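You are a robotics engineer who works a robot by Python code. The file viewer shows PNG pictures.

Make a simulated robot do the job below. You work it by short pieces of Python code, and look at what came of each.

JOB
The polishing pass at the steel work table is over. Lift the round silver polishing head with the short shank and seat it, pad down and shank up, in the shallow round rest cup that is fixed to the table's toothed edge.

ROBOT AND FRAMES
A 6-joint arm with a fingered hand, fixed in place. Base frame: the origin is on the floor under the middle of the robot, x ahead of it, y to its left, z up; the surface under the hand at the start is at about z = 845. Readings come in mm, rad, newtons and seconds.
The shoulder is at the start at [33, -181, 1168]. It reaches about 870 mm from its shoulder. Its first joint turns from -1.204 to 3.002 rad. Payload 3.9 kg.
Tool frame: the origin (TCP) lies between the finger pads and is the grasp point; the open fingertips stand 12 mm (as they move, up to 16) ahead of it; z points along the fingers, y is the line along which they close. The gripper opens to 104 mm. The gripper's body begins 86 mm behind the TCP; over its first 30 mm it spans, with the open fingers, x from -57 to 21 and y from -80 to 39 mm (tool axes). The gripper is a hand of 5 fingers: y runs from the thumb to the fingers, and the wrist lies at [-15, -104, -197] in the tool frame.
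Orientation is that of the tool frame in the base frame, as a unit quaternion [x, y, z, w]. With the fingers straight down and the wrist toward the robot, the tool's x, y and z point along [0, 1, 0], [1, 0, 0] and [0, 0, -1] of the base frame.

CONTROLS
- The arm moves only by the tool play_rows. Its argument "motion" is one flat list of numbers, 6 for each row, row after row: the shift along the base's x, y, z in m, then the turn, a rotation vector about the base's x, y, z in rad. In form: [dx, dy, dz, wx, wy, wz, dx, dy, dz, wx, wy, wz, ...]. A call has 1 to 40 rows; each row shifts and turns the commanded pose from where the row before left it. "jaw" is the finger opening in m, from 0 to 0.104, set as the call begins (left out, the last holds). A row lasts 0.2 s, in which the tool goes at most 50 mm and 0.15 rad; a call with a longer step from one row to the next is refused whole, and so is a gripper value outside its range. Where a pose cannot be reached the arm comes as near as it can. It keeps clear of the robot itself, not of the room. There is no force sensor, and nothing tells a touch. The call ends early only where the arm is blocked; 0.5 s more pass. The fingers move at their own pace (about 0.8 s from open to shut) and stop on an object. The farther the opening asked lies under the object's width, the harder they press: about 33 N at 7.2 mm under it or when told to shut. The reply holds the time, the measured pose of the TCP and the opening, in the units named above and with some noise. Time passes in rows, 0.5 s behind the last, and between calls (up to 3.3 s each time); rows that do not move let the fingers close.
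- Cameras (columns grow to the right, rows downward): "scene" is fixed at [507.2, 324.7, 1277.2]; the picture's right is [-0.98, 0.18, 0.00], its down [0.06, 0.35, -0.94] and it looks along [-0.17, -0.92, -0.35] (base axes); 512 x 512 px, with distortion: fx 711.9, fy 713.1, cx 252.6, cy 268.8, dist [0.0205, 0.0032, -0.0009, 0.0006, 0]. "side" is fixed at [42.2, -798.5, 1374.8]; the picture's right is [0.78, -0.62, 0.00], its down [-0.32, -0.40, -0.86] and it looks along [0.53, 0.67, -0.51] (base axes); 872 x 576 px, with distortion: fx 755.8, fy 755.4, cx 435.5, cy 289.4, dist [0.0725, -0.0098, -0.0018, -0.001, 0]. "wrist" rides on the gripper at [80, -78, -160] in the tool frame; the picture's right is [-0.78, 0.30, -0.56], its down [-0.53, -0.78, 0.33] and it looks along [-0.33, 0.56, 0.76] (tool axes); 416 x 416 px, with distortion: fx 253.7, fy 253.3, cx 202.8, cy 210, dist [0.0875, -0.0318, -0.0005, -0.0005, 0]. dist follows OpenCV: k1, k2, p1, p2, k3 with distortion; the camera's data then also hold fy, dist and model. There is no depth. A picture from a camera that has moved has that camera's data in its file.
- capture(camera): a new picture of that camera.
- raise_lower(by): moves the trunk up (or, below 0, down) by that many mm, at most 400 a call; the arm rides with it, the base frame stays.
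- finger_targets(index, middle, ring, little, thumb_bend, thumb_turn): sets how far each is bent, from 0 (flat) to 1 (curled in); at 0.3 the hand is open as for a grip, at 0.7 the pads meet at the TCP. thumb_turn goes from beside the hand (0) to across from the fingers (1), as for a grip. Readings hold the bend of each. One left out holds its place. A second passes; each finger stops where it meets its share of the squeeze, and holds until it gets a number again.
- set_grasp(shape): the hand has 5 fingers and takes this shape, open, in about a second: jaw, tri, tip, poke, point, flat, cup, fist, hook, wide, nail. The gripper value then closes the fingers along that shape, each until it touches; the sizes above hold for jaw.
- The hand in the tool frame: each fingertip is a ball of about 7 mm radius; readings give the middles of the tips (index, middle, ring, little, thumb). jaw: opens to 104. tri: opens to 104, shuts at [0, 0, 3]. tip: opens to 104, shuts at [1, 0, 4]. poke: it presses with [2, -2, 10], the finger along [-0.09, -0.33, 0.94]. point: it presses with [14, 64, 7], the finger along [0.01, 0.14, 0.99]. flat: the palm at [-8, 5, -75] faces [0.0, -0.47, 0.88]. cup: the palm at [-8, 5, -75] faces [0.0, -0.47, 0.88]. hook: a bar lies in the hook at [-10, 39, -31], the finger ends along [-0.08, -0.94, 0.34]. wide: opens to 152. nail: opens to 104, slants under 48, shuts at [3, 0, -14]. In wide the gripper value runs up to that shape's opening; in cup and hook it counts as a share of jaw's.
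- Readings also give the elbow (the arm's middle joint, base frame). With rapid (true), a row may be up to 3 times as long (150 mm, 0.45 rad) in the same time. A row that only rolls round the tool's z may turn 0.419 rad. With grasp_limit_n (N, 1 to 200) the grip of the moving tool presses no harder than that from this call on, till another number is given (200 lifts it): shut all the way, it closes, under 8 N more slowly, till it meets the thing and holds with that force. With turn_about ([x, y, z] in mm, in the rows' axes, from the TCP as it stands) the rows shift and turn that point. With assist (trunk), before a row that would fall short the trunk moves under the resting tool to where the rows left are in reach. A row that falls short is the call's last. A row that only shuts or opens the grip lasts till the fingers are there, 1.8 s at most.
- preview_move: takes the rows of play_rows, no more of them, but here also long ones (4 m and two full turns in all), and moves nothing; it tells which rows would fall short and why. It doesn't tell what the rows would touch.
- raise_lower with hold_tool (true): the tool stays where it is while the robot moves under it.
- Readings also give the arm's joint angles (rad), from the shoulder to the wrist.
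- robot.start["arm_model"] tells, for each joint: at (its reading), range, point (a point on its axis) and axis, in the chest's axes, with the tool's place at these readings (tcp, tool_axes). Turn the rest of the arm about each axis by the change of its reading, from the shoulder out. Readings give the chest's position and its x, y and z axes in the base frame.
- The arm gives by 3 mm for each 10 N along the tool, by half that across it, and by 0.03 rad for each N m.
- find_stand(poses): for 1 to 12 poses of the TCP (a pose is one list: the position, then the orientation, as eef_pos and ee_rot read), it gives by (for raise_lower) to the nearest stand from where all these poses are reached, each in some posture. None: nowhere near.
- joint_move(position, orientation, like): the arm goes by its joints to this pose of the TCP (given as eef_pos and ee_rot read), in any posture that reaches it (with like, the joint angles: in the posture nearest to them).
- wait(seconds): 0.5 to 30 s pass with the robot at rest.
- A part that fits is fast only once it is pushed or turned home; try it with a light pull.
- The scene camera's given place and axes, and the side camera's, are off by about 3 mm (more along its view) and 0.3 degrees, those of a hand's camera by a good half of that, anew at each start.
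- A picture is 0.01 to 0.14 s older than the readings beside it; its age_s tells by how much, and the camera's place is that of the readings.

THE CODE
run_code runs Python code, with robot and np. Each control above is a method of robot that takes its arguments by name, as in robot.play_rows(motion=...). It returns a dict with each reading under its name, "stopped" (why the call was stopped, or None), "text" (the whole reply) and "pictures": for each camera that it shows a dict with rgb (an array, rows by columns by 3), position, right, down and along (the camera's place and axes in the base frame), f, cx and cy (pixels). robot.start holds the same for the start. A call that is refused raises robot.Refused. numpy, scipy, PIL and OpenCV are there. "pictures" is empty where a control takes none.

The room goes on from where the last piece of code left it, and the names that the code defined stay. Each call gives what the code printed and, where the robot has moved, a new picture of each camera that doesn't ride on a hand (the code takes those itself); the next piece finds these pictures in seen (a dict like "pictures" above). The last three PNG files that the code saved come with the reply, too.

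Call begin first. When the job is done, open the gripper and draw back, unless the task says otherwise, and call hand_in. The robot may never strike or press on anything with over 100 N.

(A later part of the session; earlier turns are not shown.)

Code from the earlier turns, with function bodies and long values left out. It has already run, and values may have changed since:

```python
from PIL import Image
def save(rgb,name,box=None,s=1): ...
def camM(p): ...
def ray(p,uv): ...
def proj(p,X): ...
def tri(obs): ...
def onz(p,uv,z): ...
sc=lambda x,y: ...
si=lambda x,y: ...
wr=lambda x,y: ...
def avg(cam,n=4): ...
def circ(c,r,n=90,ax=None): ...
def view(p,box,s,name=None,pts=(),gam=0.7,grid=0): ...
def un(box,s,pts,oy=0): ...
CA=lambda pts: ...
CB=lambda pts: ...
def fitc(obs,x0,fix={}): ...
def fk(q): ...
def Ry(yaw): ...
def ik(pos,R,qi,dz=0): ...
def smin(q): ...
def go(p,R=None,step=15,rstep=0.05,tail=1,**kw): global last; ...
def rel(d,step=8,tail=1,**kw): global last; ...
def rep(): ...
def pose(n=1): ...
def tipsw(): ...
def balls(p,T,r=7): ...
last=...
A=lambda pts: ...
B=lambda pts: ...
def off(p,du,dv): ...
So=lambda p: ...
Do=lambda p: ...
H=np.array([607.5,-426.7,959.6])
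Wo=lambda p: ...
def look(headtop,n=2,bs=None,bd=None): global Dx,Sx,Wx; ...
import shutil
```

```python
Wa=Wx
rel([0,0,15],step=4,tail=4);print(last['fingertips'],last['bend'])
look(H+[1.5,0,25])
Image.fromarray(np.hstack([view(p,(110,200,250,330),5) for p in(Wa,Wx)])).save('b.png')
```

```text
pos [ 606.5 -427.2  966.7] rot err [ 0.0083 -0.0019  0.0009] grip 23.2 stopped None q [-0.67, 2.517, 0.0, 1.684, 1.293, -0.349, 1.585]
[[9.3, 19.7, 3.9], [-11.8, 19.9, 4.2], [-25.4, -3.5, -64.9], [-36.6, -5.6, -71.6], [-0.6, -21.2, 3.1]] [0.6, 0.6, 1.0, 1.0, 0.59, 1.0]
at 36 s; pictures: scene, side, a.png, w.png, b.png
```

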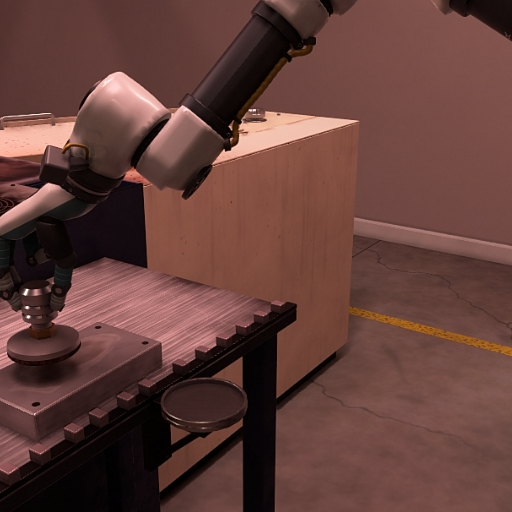

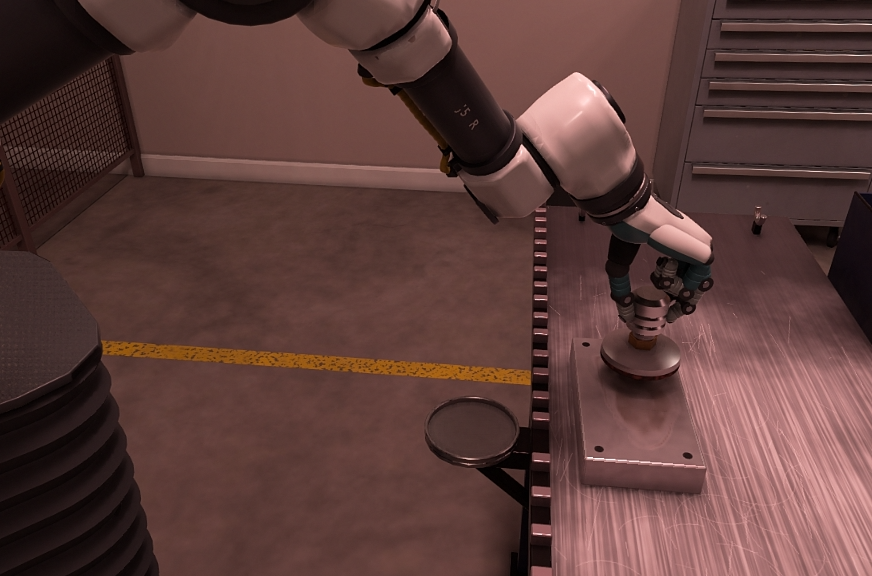

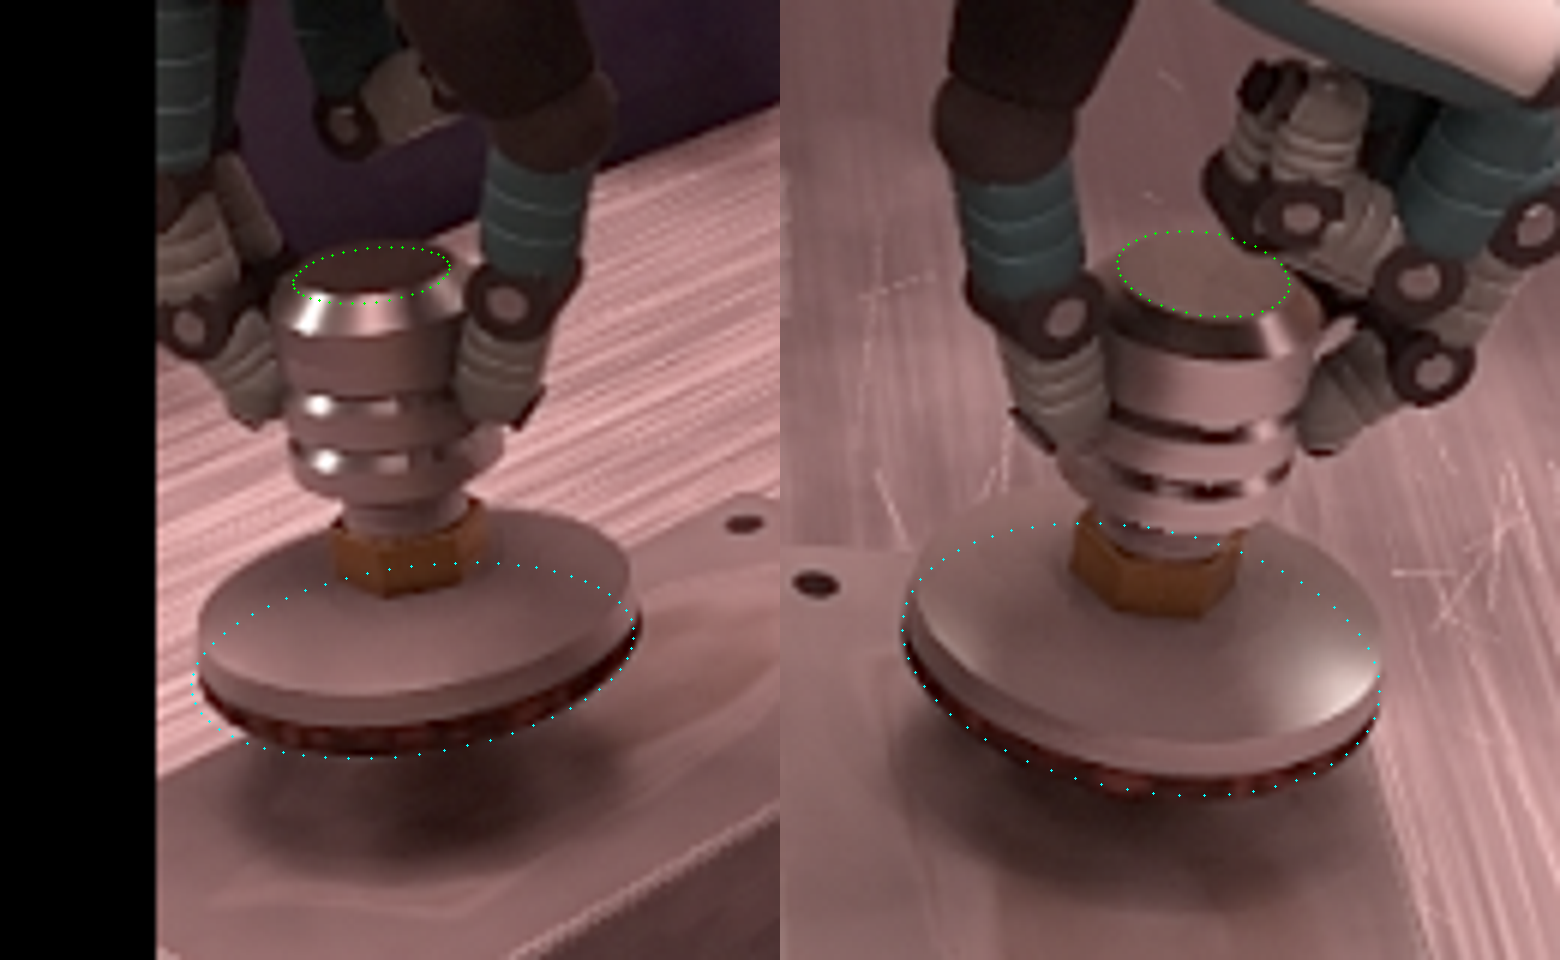

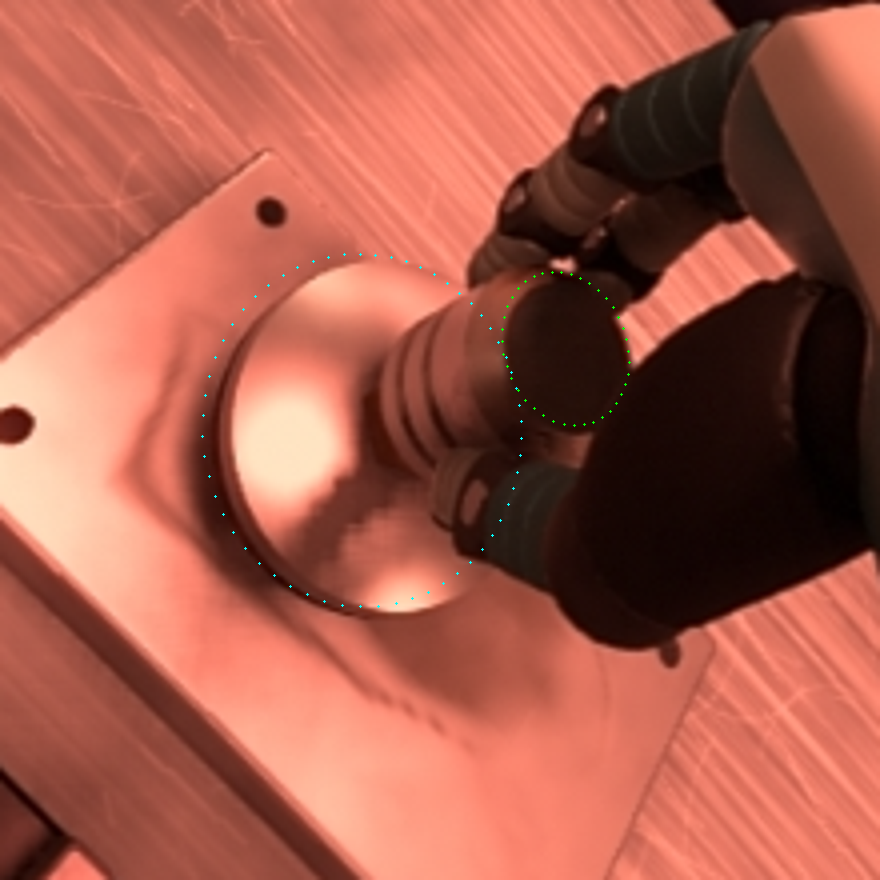

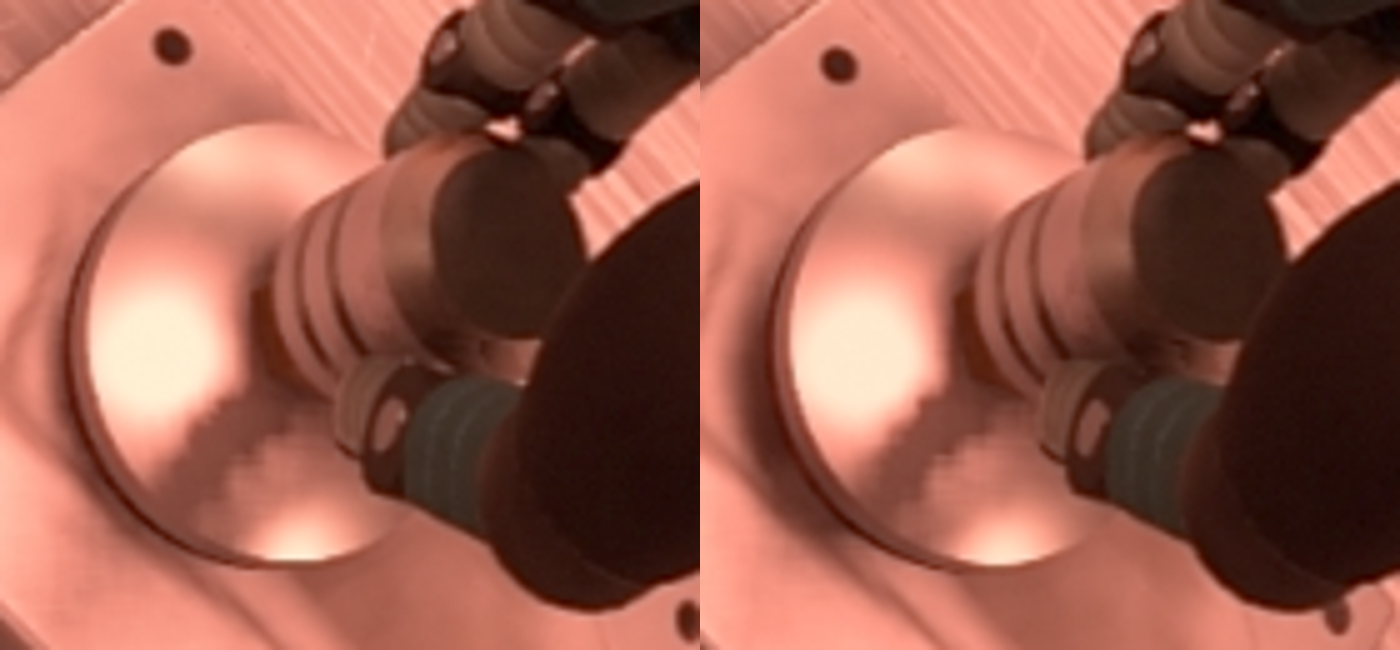

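```python
rel([-172.5,64.3,0],step=10,tail=1)
if last['stopped'] is None and last['grip_width']>18:
    rel([0,0,-34],step=6,tail=2)
print(last['fingertips'])
look([435.2,-362.9,951],3)
```

```text
pos [ 435.3 -362.   967.3] rot err [ 0.0076 -0.0047  0.0036] grip 23.3 stopped None q [-0.166, 1.787, 0.0, 2.403, 0.831, -1.154, 1.578]
pos [ 434.4 -363.4  930.8] rot err [ 0.0076 -0.0046  0.0009] grip 23.7 stopped None q [-0.311, 1.798, 0.0, 2.374, 0.696, -1.086, 1.665]
[[6.6, 20.3, 4.2], [-11.8, 19.9, 4.2], [-25.4, -3.5, -64.9], [-36.6, -5.6, -71.6], [-0.6, -21.2, 3.1]]
at 44 s; pictures: scene, side, a.png, w.png
```

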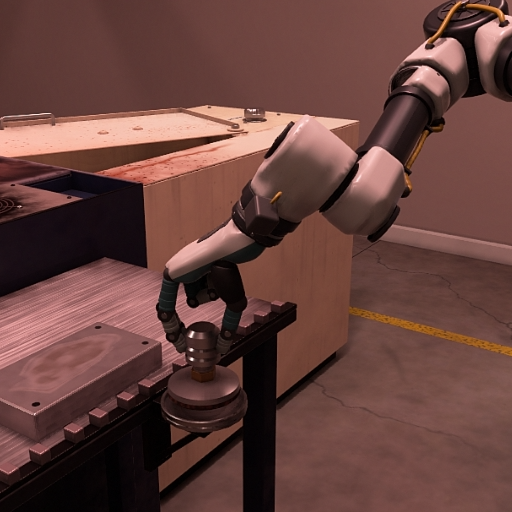

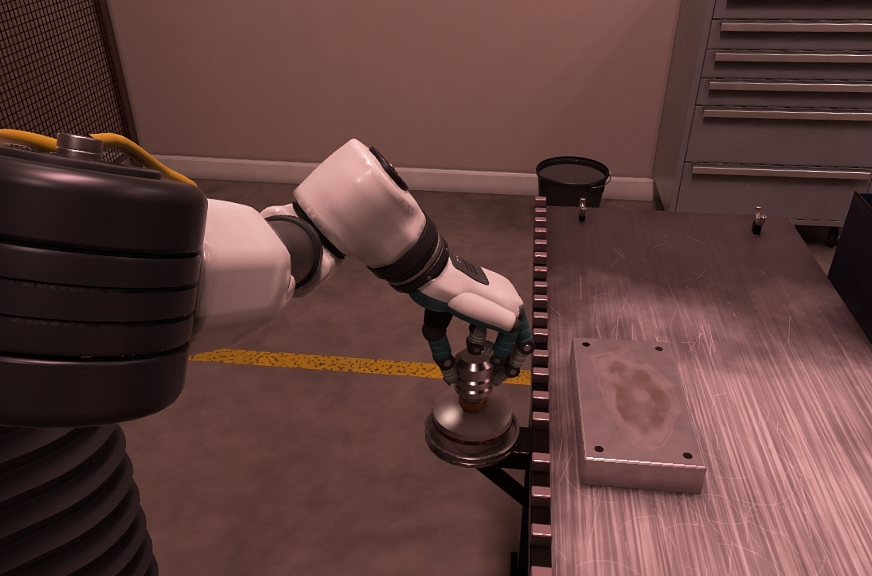

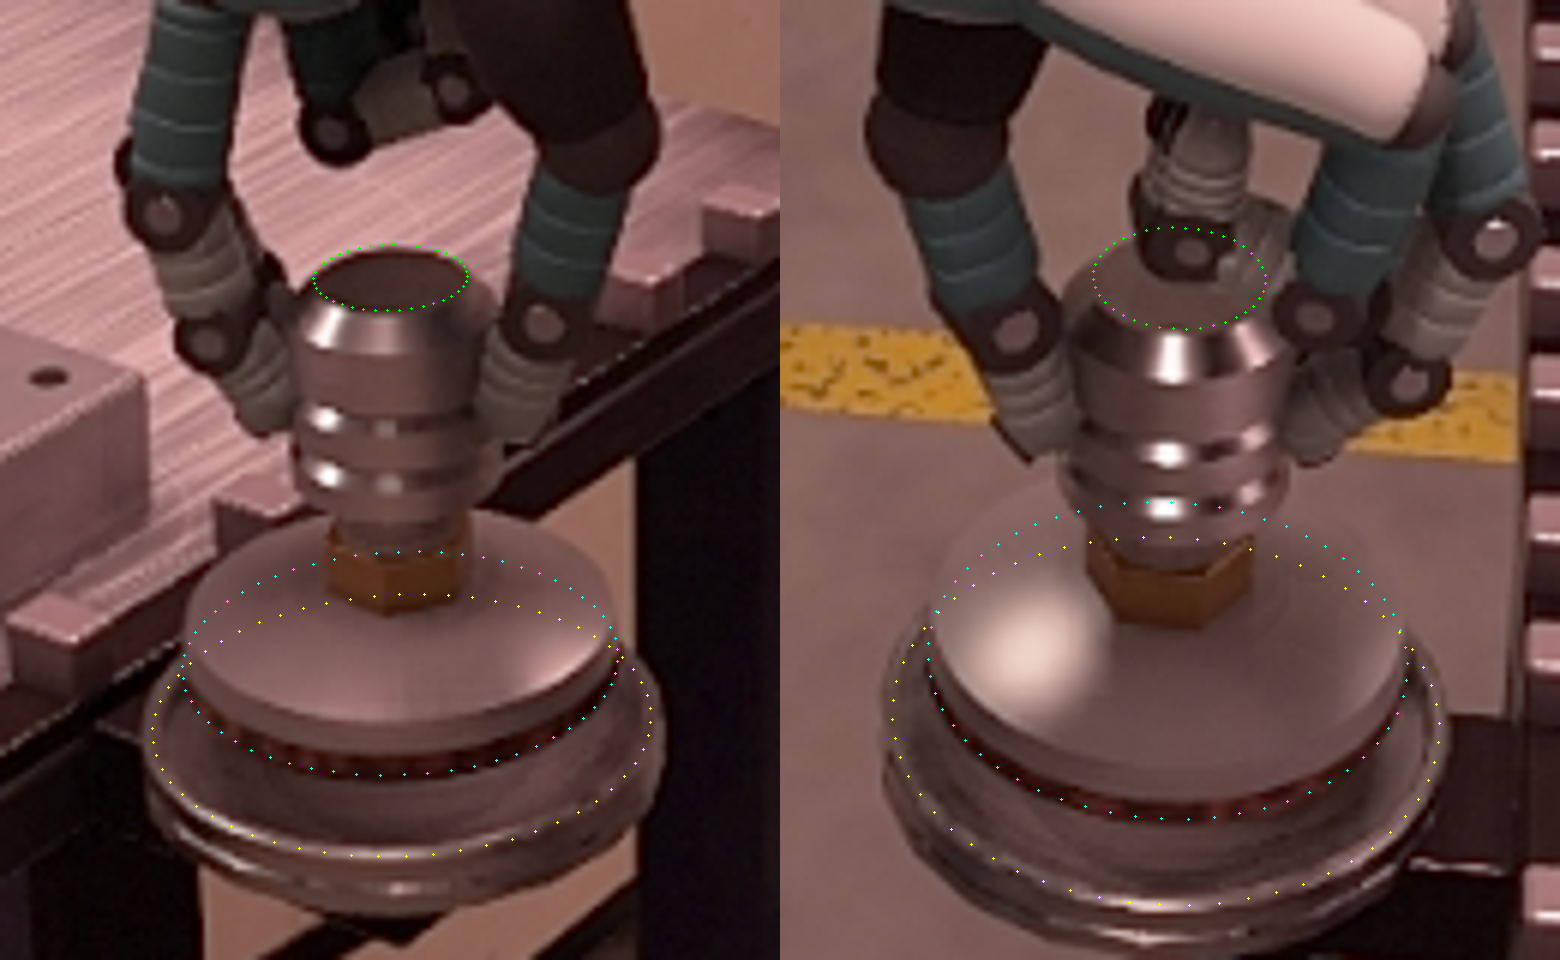

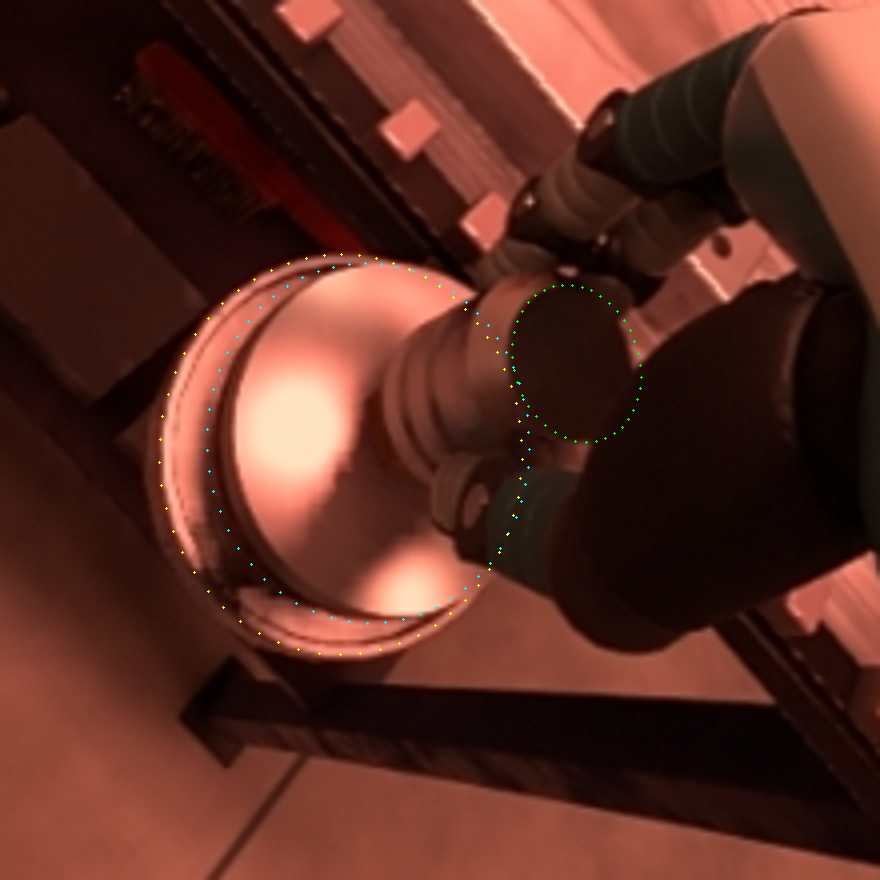

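```python
Wa=Wx
rel([0,0.4,-14],step=3,tail=2);print(last['fingertips'])
look([435.2,-362.9,936.5],3)
```

```text
pos [ 434.2 -362.5  918.6] rot err [ 0.0076 -0.0046  0.0009] grip 22.5 stopped None q [-0.374, 1.82, 0.0, 2.36, 0.644, -1.049, 1.717]
[[8.6, 18.6, 3.1], [-7.7, 19.7, 4.2], [-25.4, -3.5, -64.9], [-36.6, -5.6, -71.6], [-3.1, -21.5, 3.4]]
at 46 s; pictures: scene, side, a.png, w.png
```

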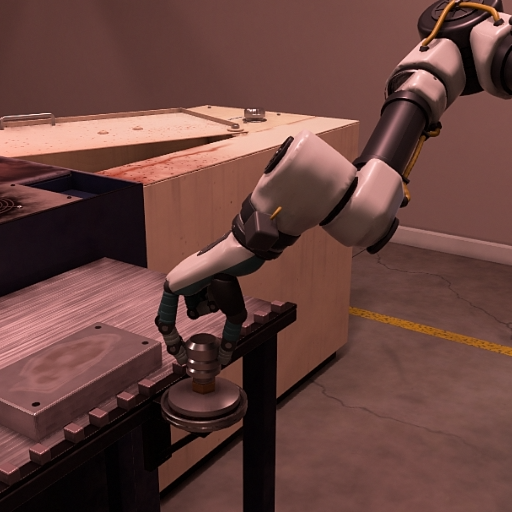

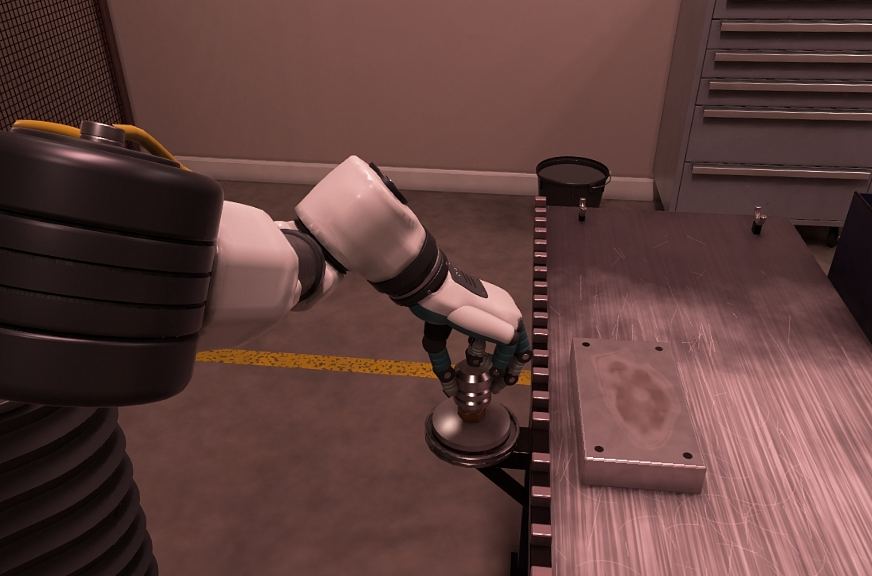

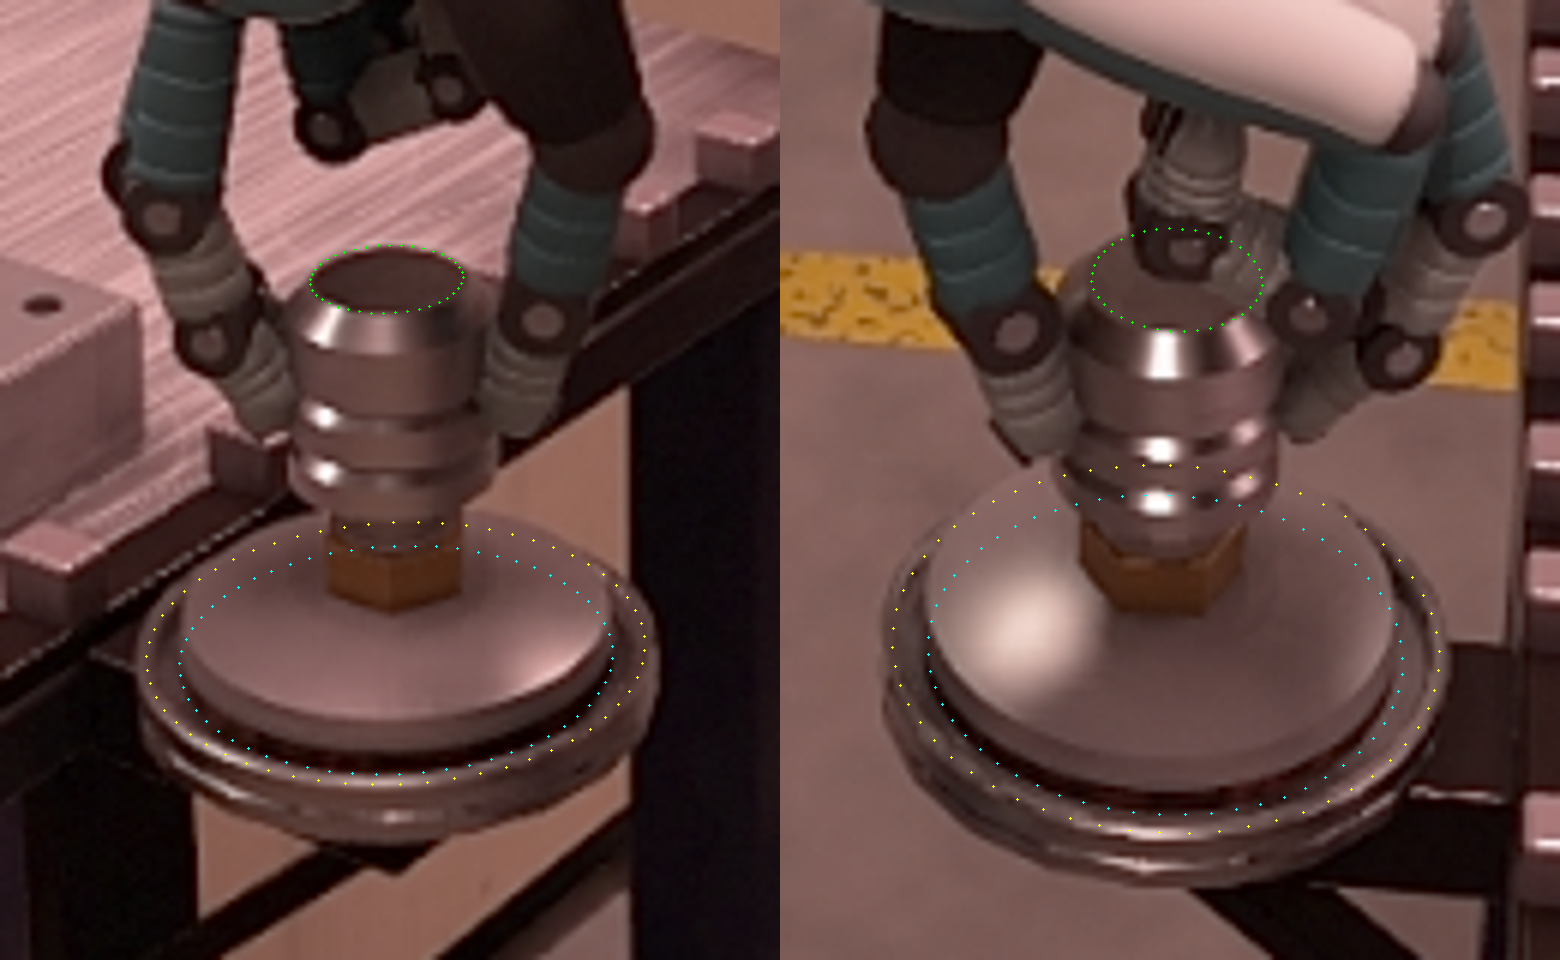

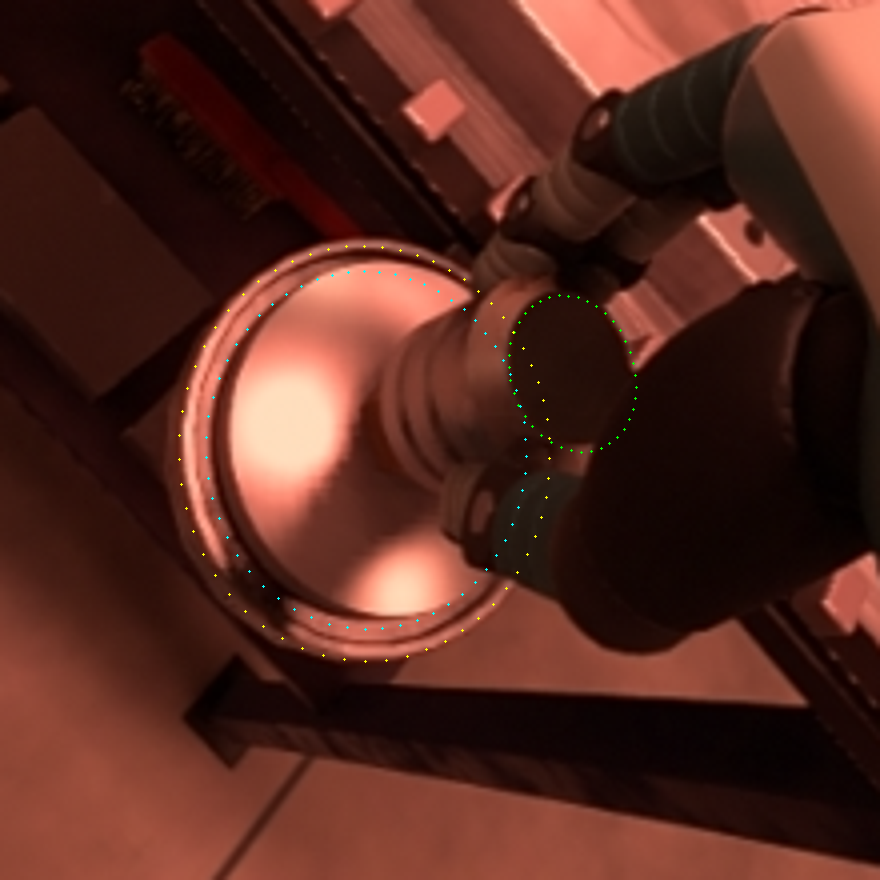

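```python
rel([0.2,-0.5,-6],step=2,tail=1);print(last['fingertips'])
look([435.2,-362.9,932.5],3)
```

```text
pos [ 435.9 -362.   914.9] rot err [ 0.0049 -0.004   0.0036] grip 22.5 stopped None q [-0.386, 1.827, 0.0, 2.354, 0.634, -1.038, 1.726]
[[8.6, 18.6, 3.1], [-7.7, 19.7, 4.2], [-25.4, -3.5, -64.9], [-36.6, -5.6, -71.6], [-1.6, -22.2, 3.0]]
at 47 s; pictures: scene, side, a.png, w.png
```

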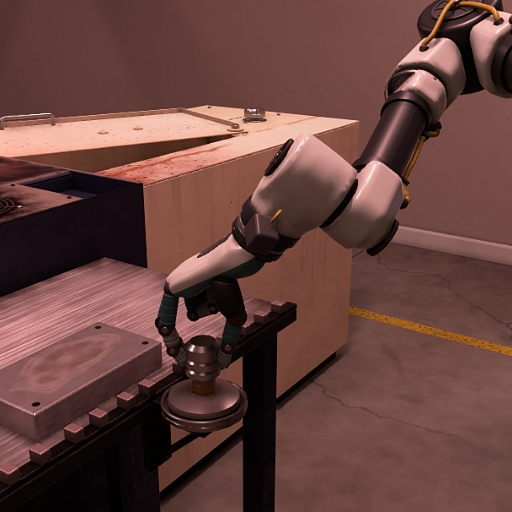

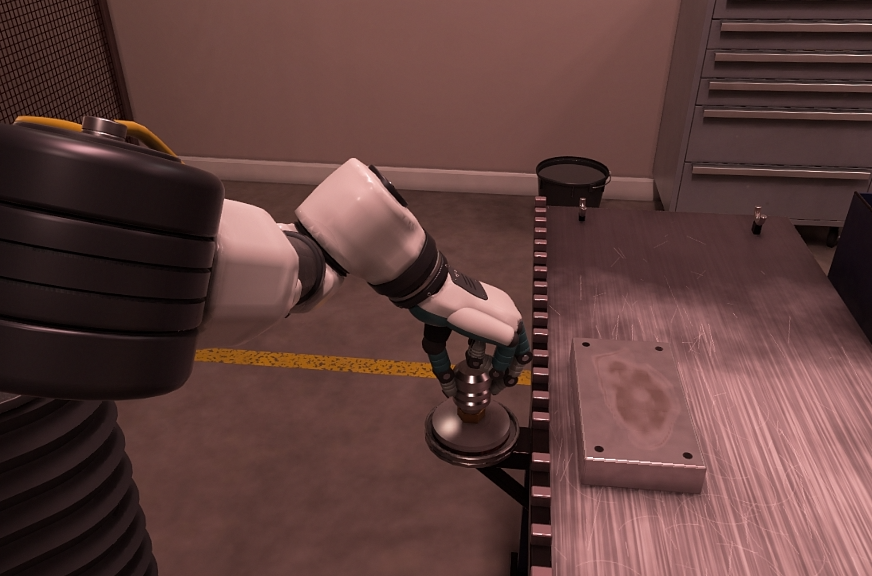

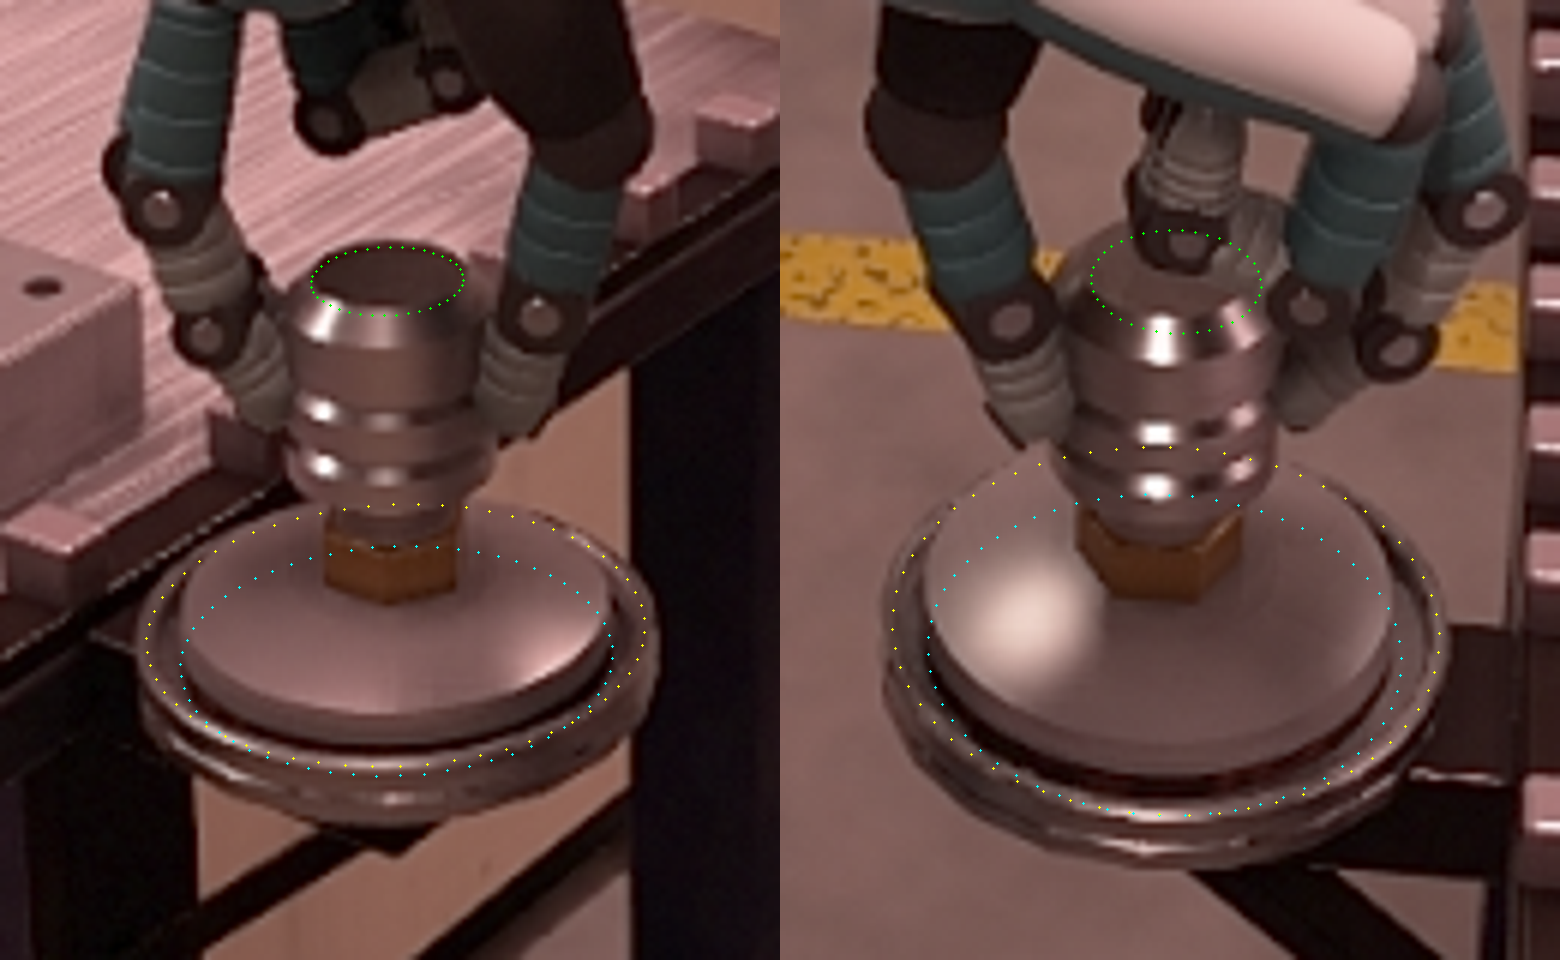

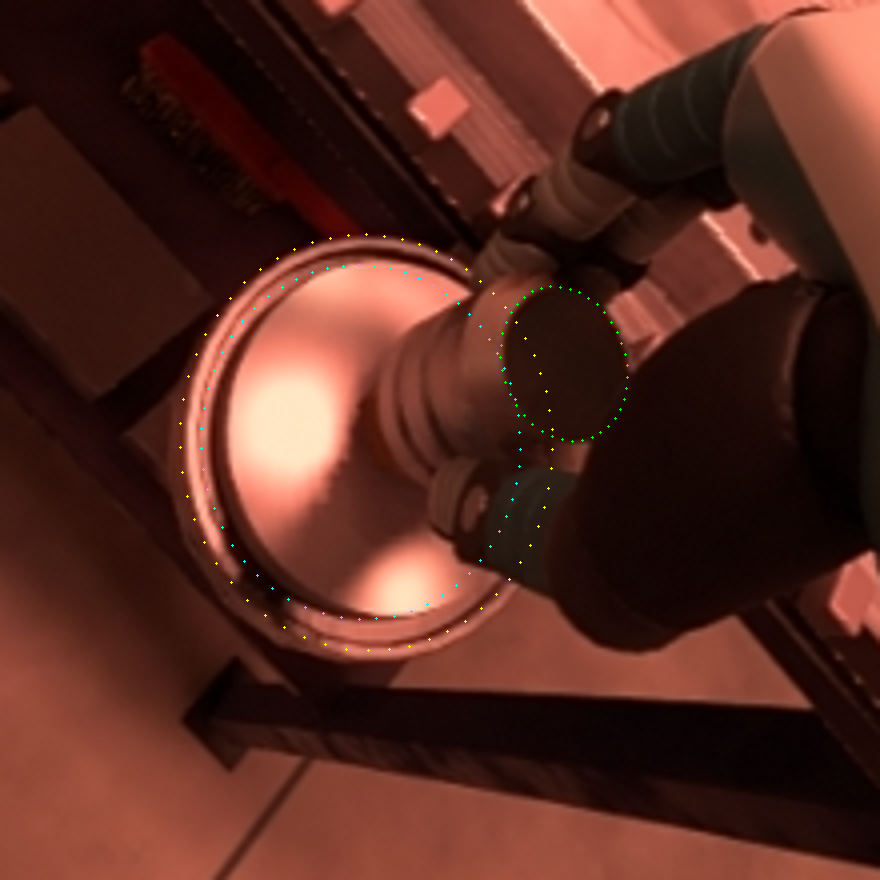

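```python
rel([0,0,0],tail=2,jaw=0.036);print(last['fingertips'])
rel([0,0,0],tail=3,jaw=0.075);print(last['fingertips'])
look([435.2,-362.9,934.5],3)
```

```text
pos [ 434.9 -361.6  911.3] rot err [ 0.0055 -0.0013  0.0019] grip 36.4 stopped None q [-0.398, 1.826, 0.0, 2.353, 0.621, -1.035, 1.735]
[[8.8, 24.3, 3.7], [-7.7, 25.2, 3.9], [-25.1, -6.8, -55.4], [-35.5, -7.6, -62.1], [0.6, -25.8, 3.3]]
pos [ 434.9 -361.6  911.3] rot err [ 0.0055 -0.0013  0.0036] grip 74.6 stopped None q [-0.398, 1.826, 0.0, 2.353, 0.621, -1.035, 1.735]
[[9.5, 44.2, 3.8], [-8.7, 43.7, 3.9], [-25.1, -6.8, -55.4], [-35.5, -7.6, -62.1], [0.2, -45.2, 2.6]]
at 50 s; pictures: scene, side, a.png, w.png
```

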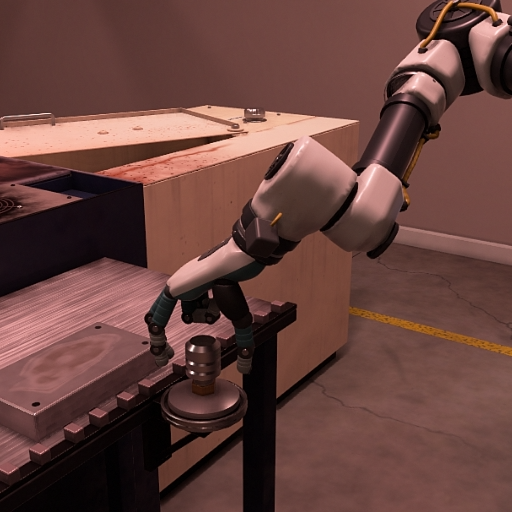

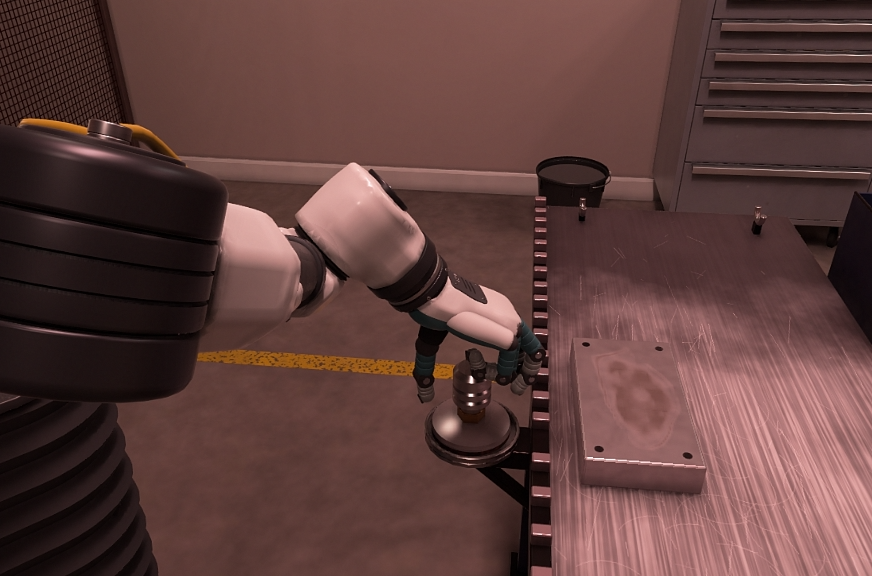

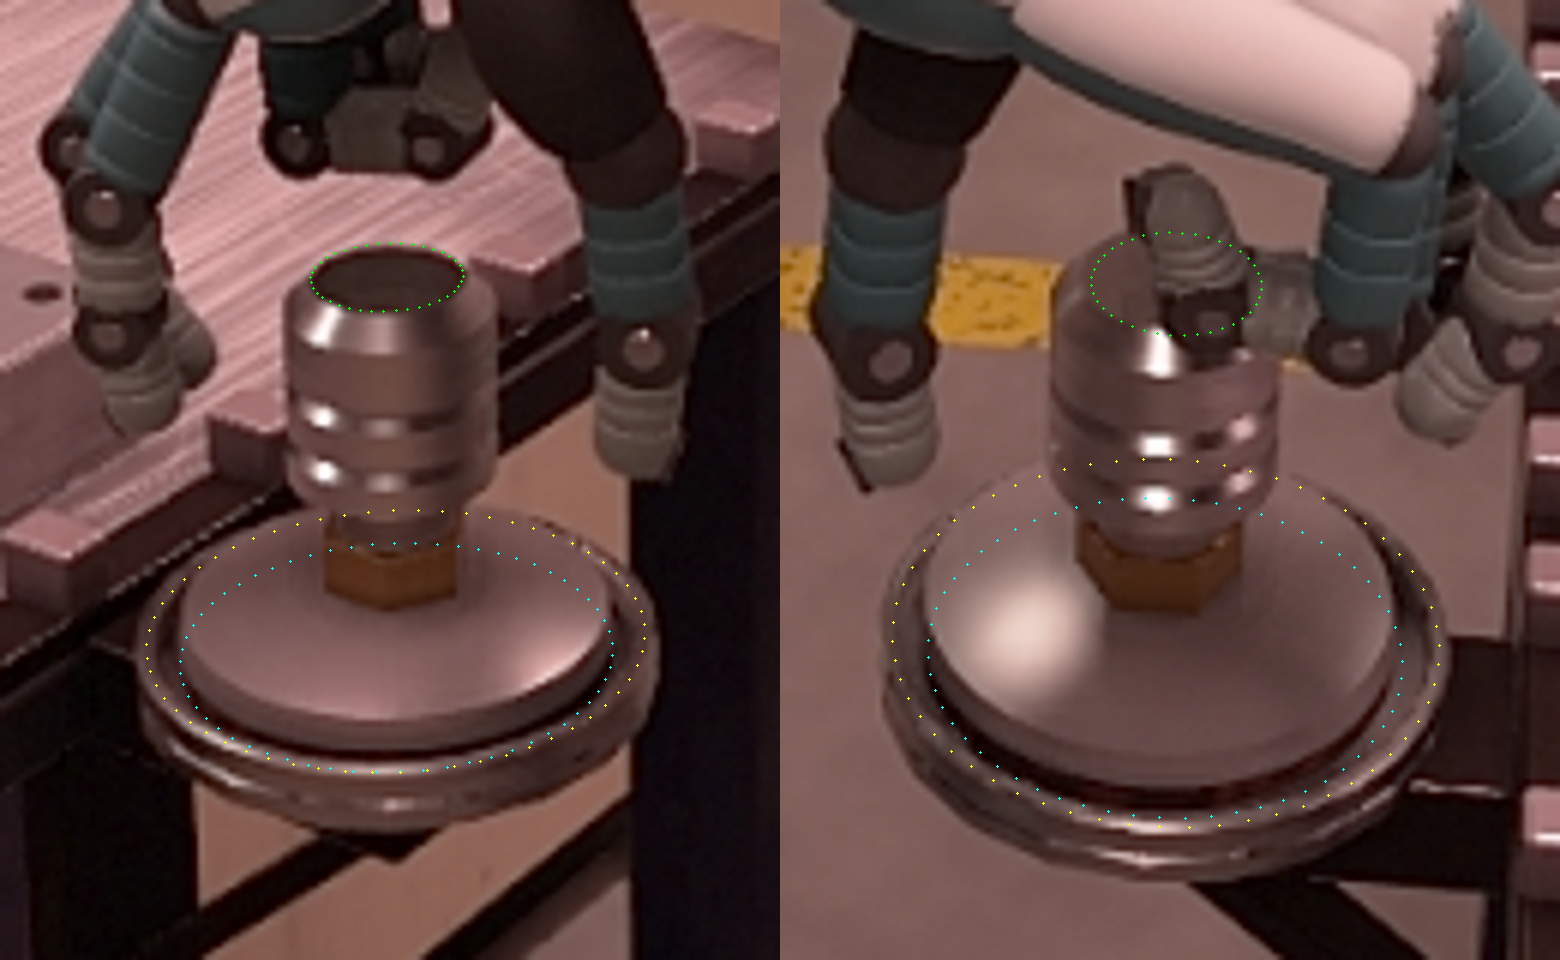

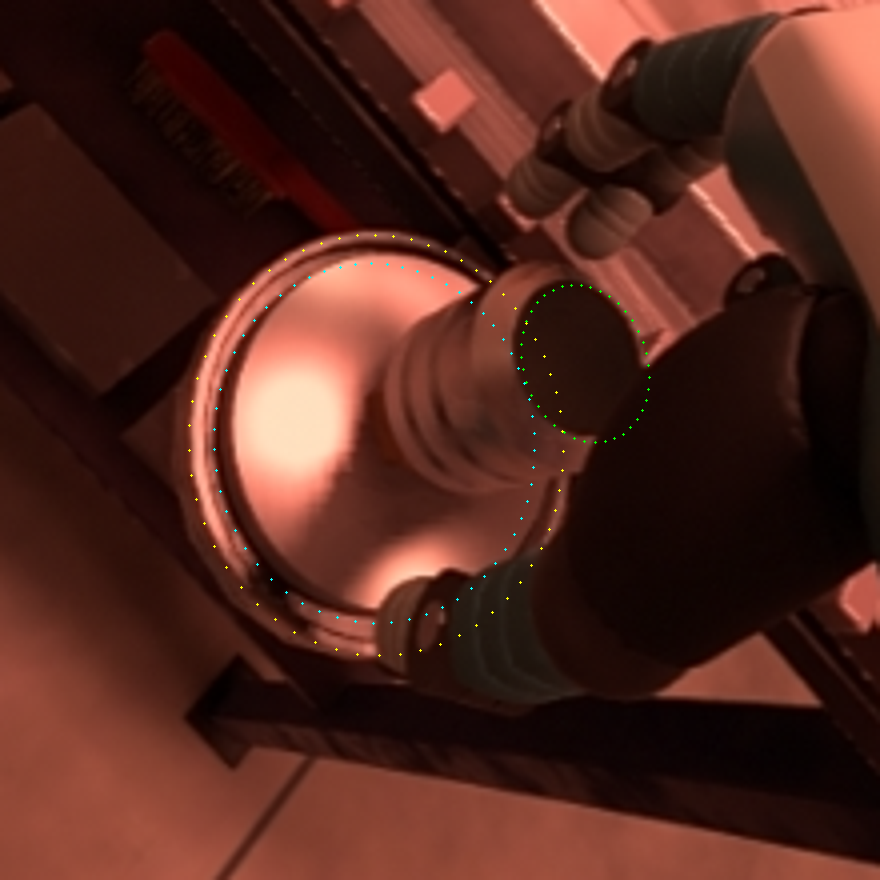

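```python
rel([0,0,85],step=10,tail=1)
Wm=Wo(avg('wrist',3));view(Wm,(80,210,220,350),7,'m.png',gam=0.9)
rel([40,0,65],step=15,tail=1,jaw=0.1)
last=robot.wait(seconds=3)
look([435.2,-362.9,934.5],4)
view(Wx,(0,0,416,416),2,'w.png',gam=0.9)
```

```text
pos [ 435.4 -362.   996.3] rot err [ 0.0055 -0.0013  0.0036] grip 74.6 stopped None q [-0.065, 1.813, 0.0, 2.409, 0.939, -1.18, 1.531]
pos [ 475.7 -360.8 1061.6] rot err [ 0.0055 -0.0013  0.0036] grip 96.1 stopped None q [-0.079, 2.276, 0.0, 2.258, 1.253, -0.826, 1.56]
at 58 s; pictures: scene, side, m.png, a.png, w.png
```

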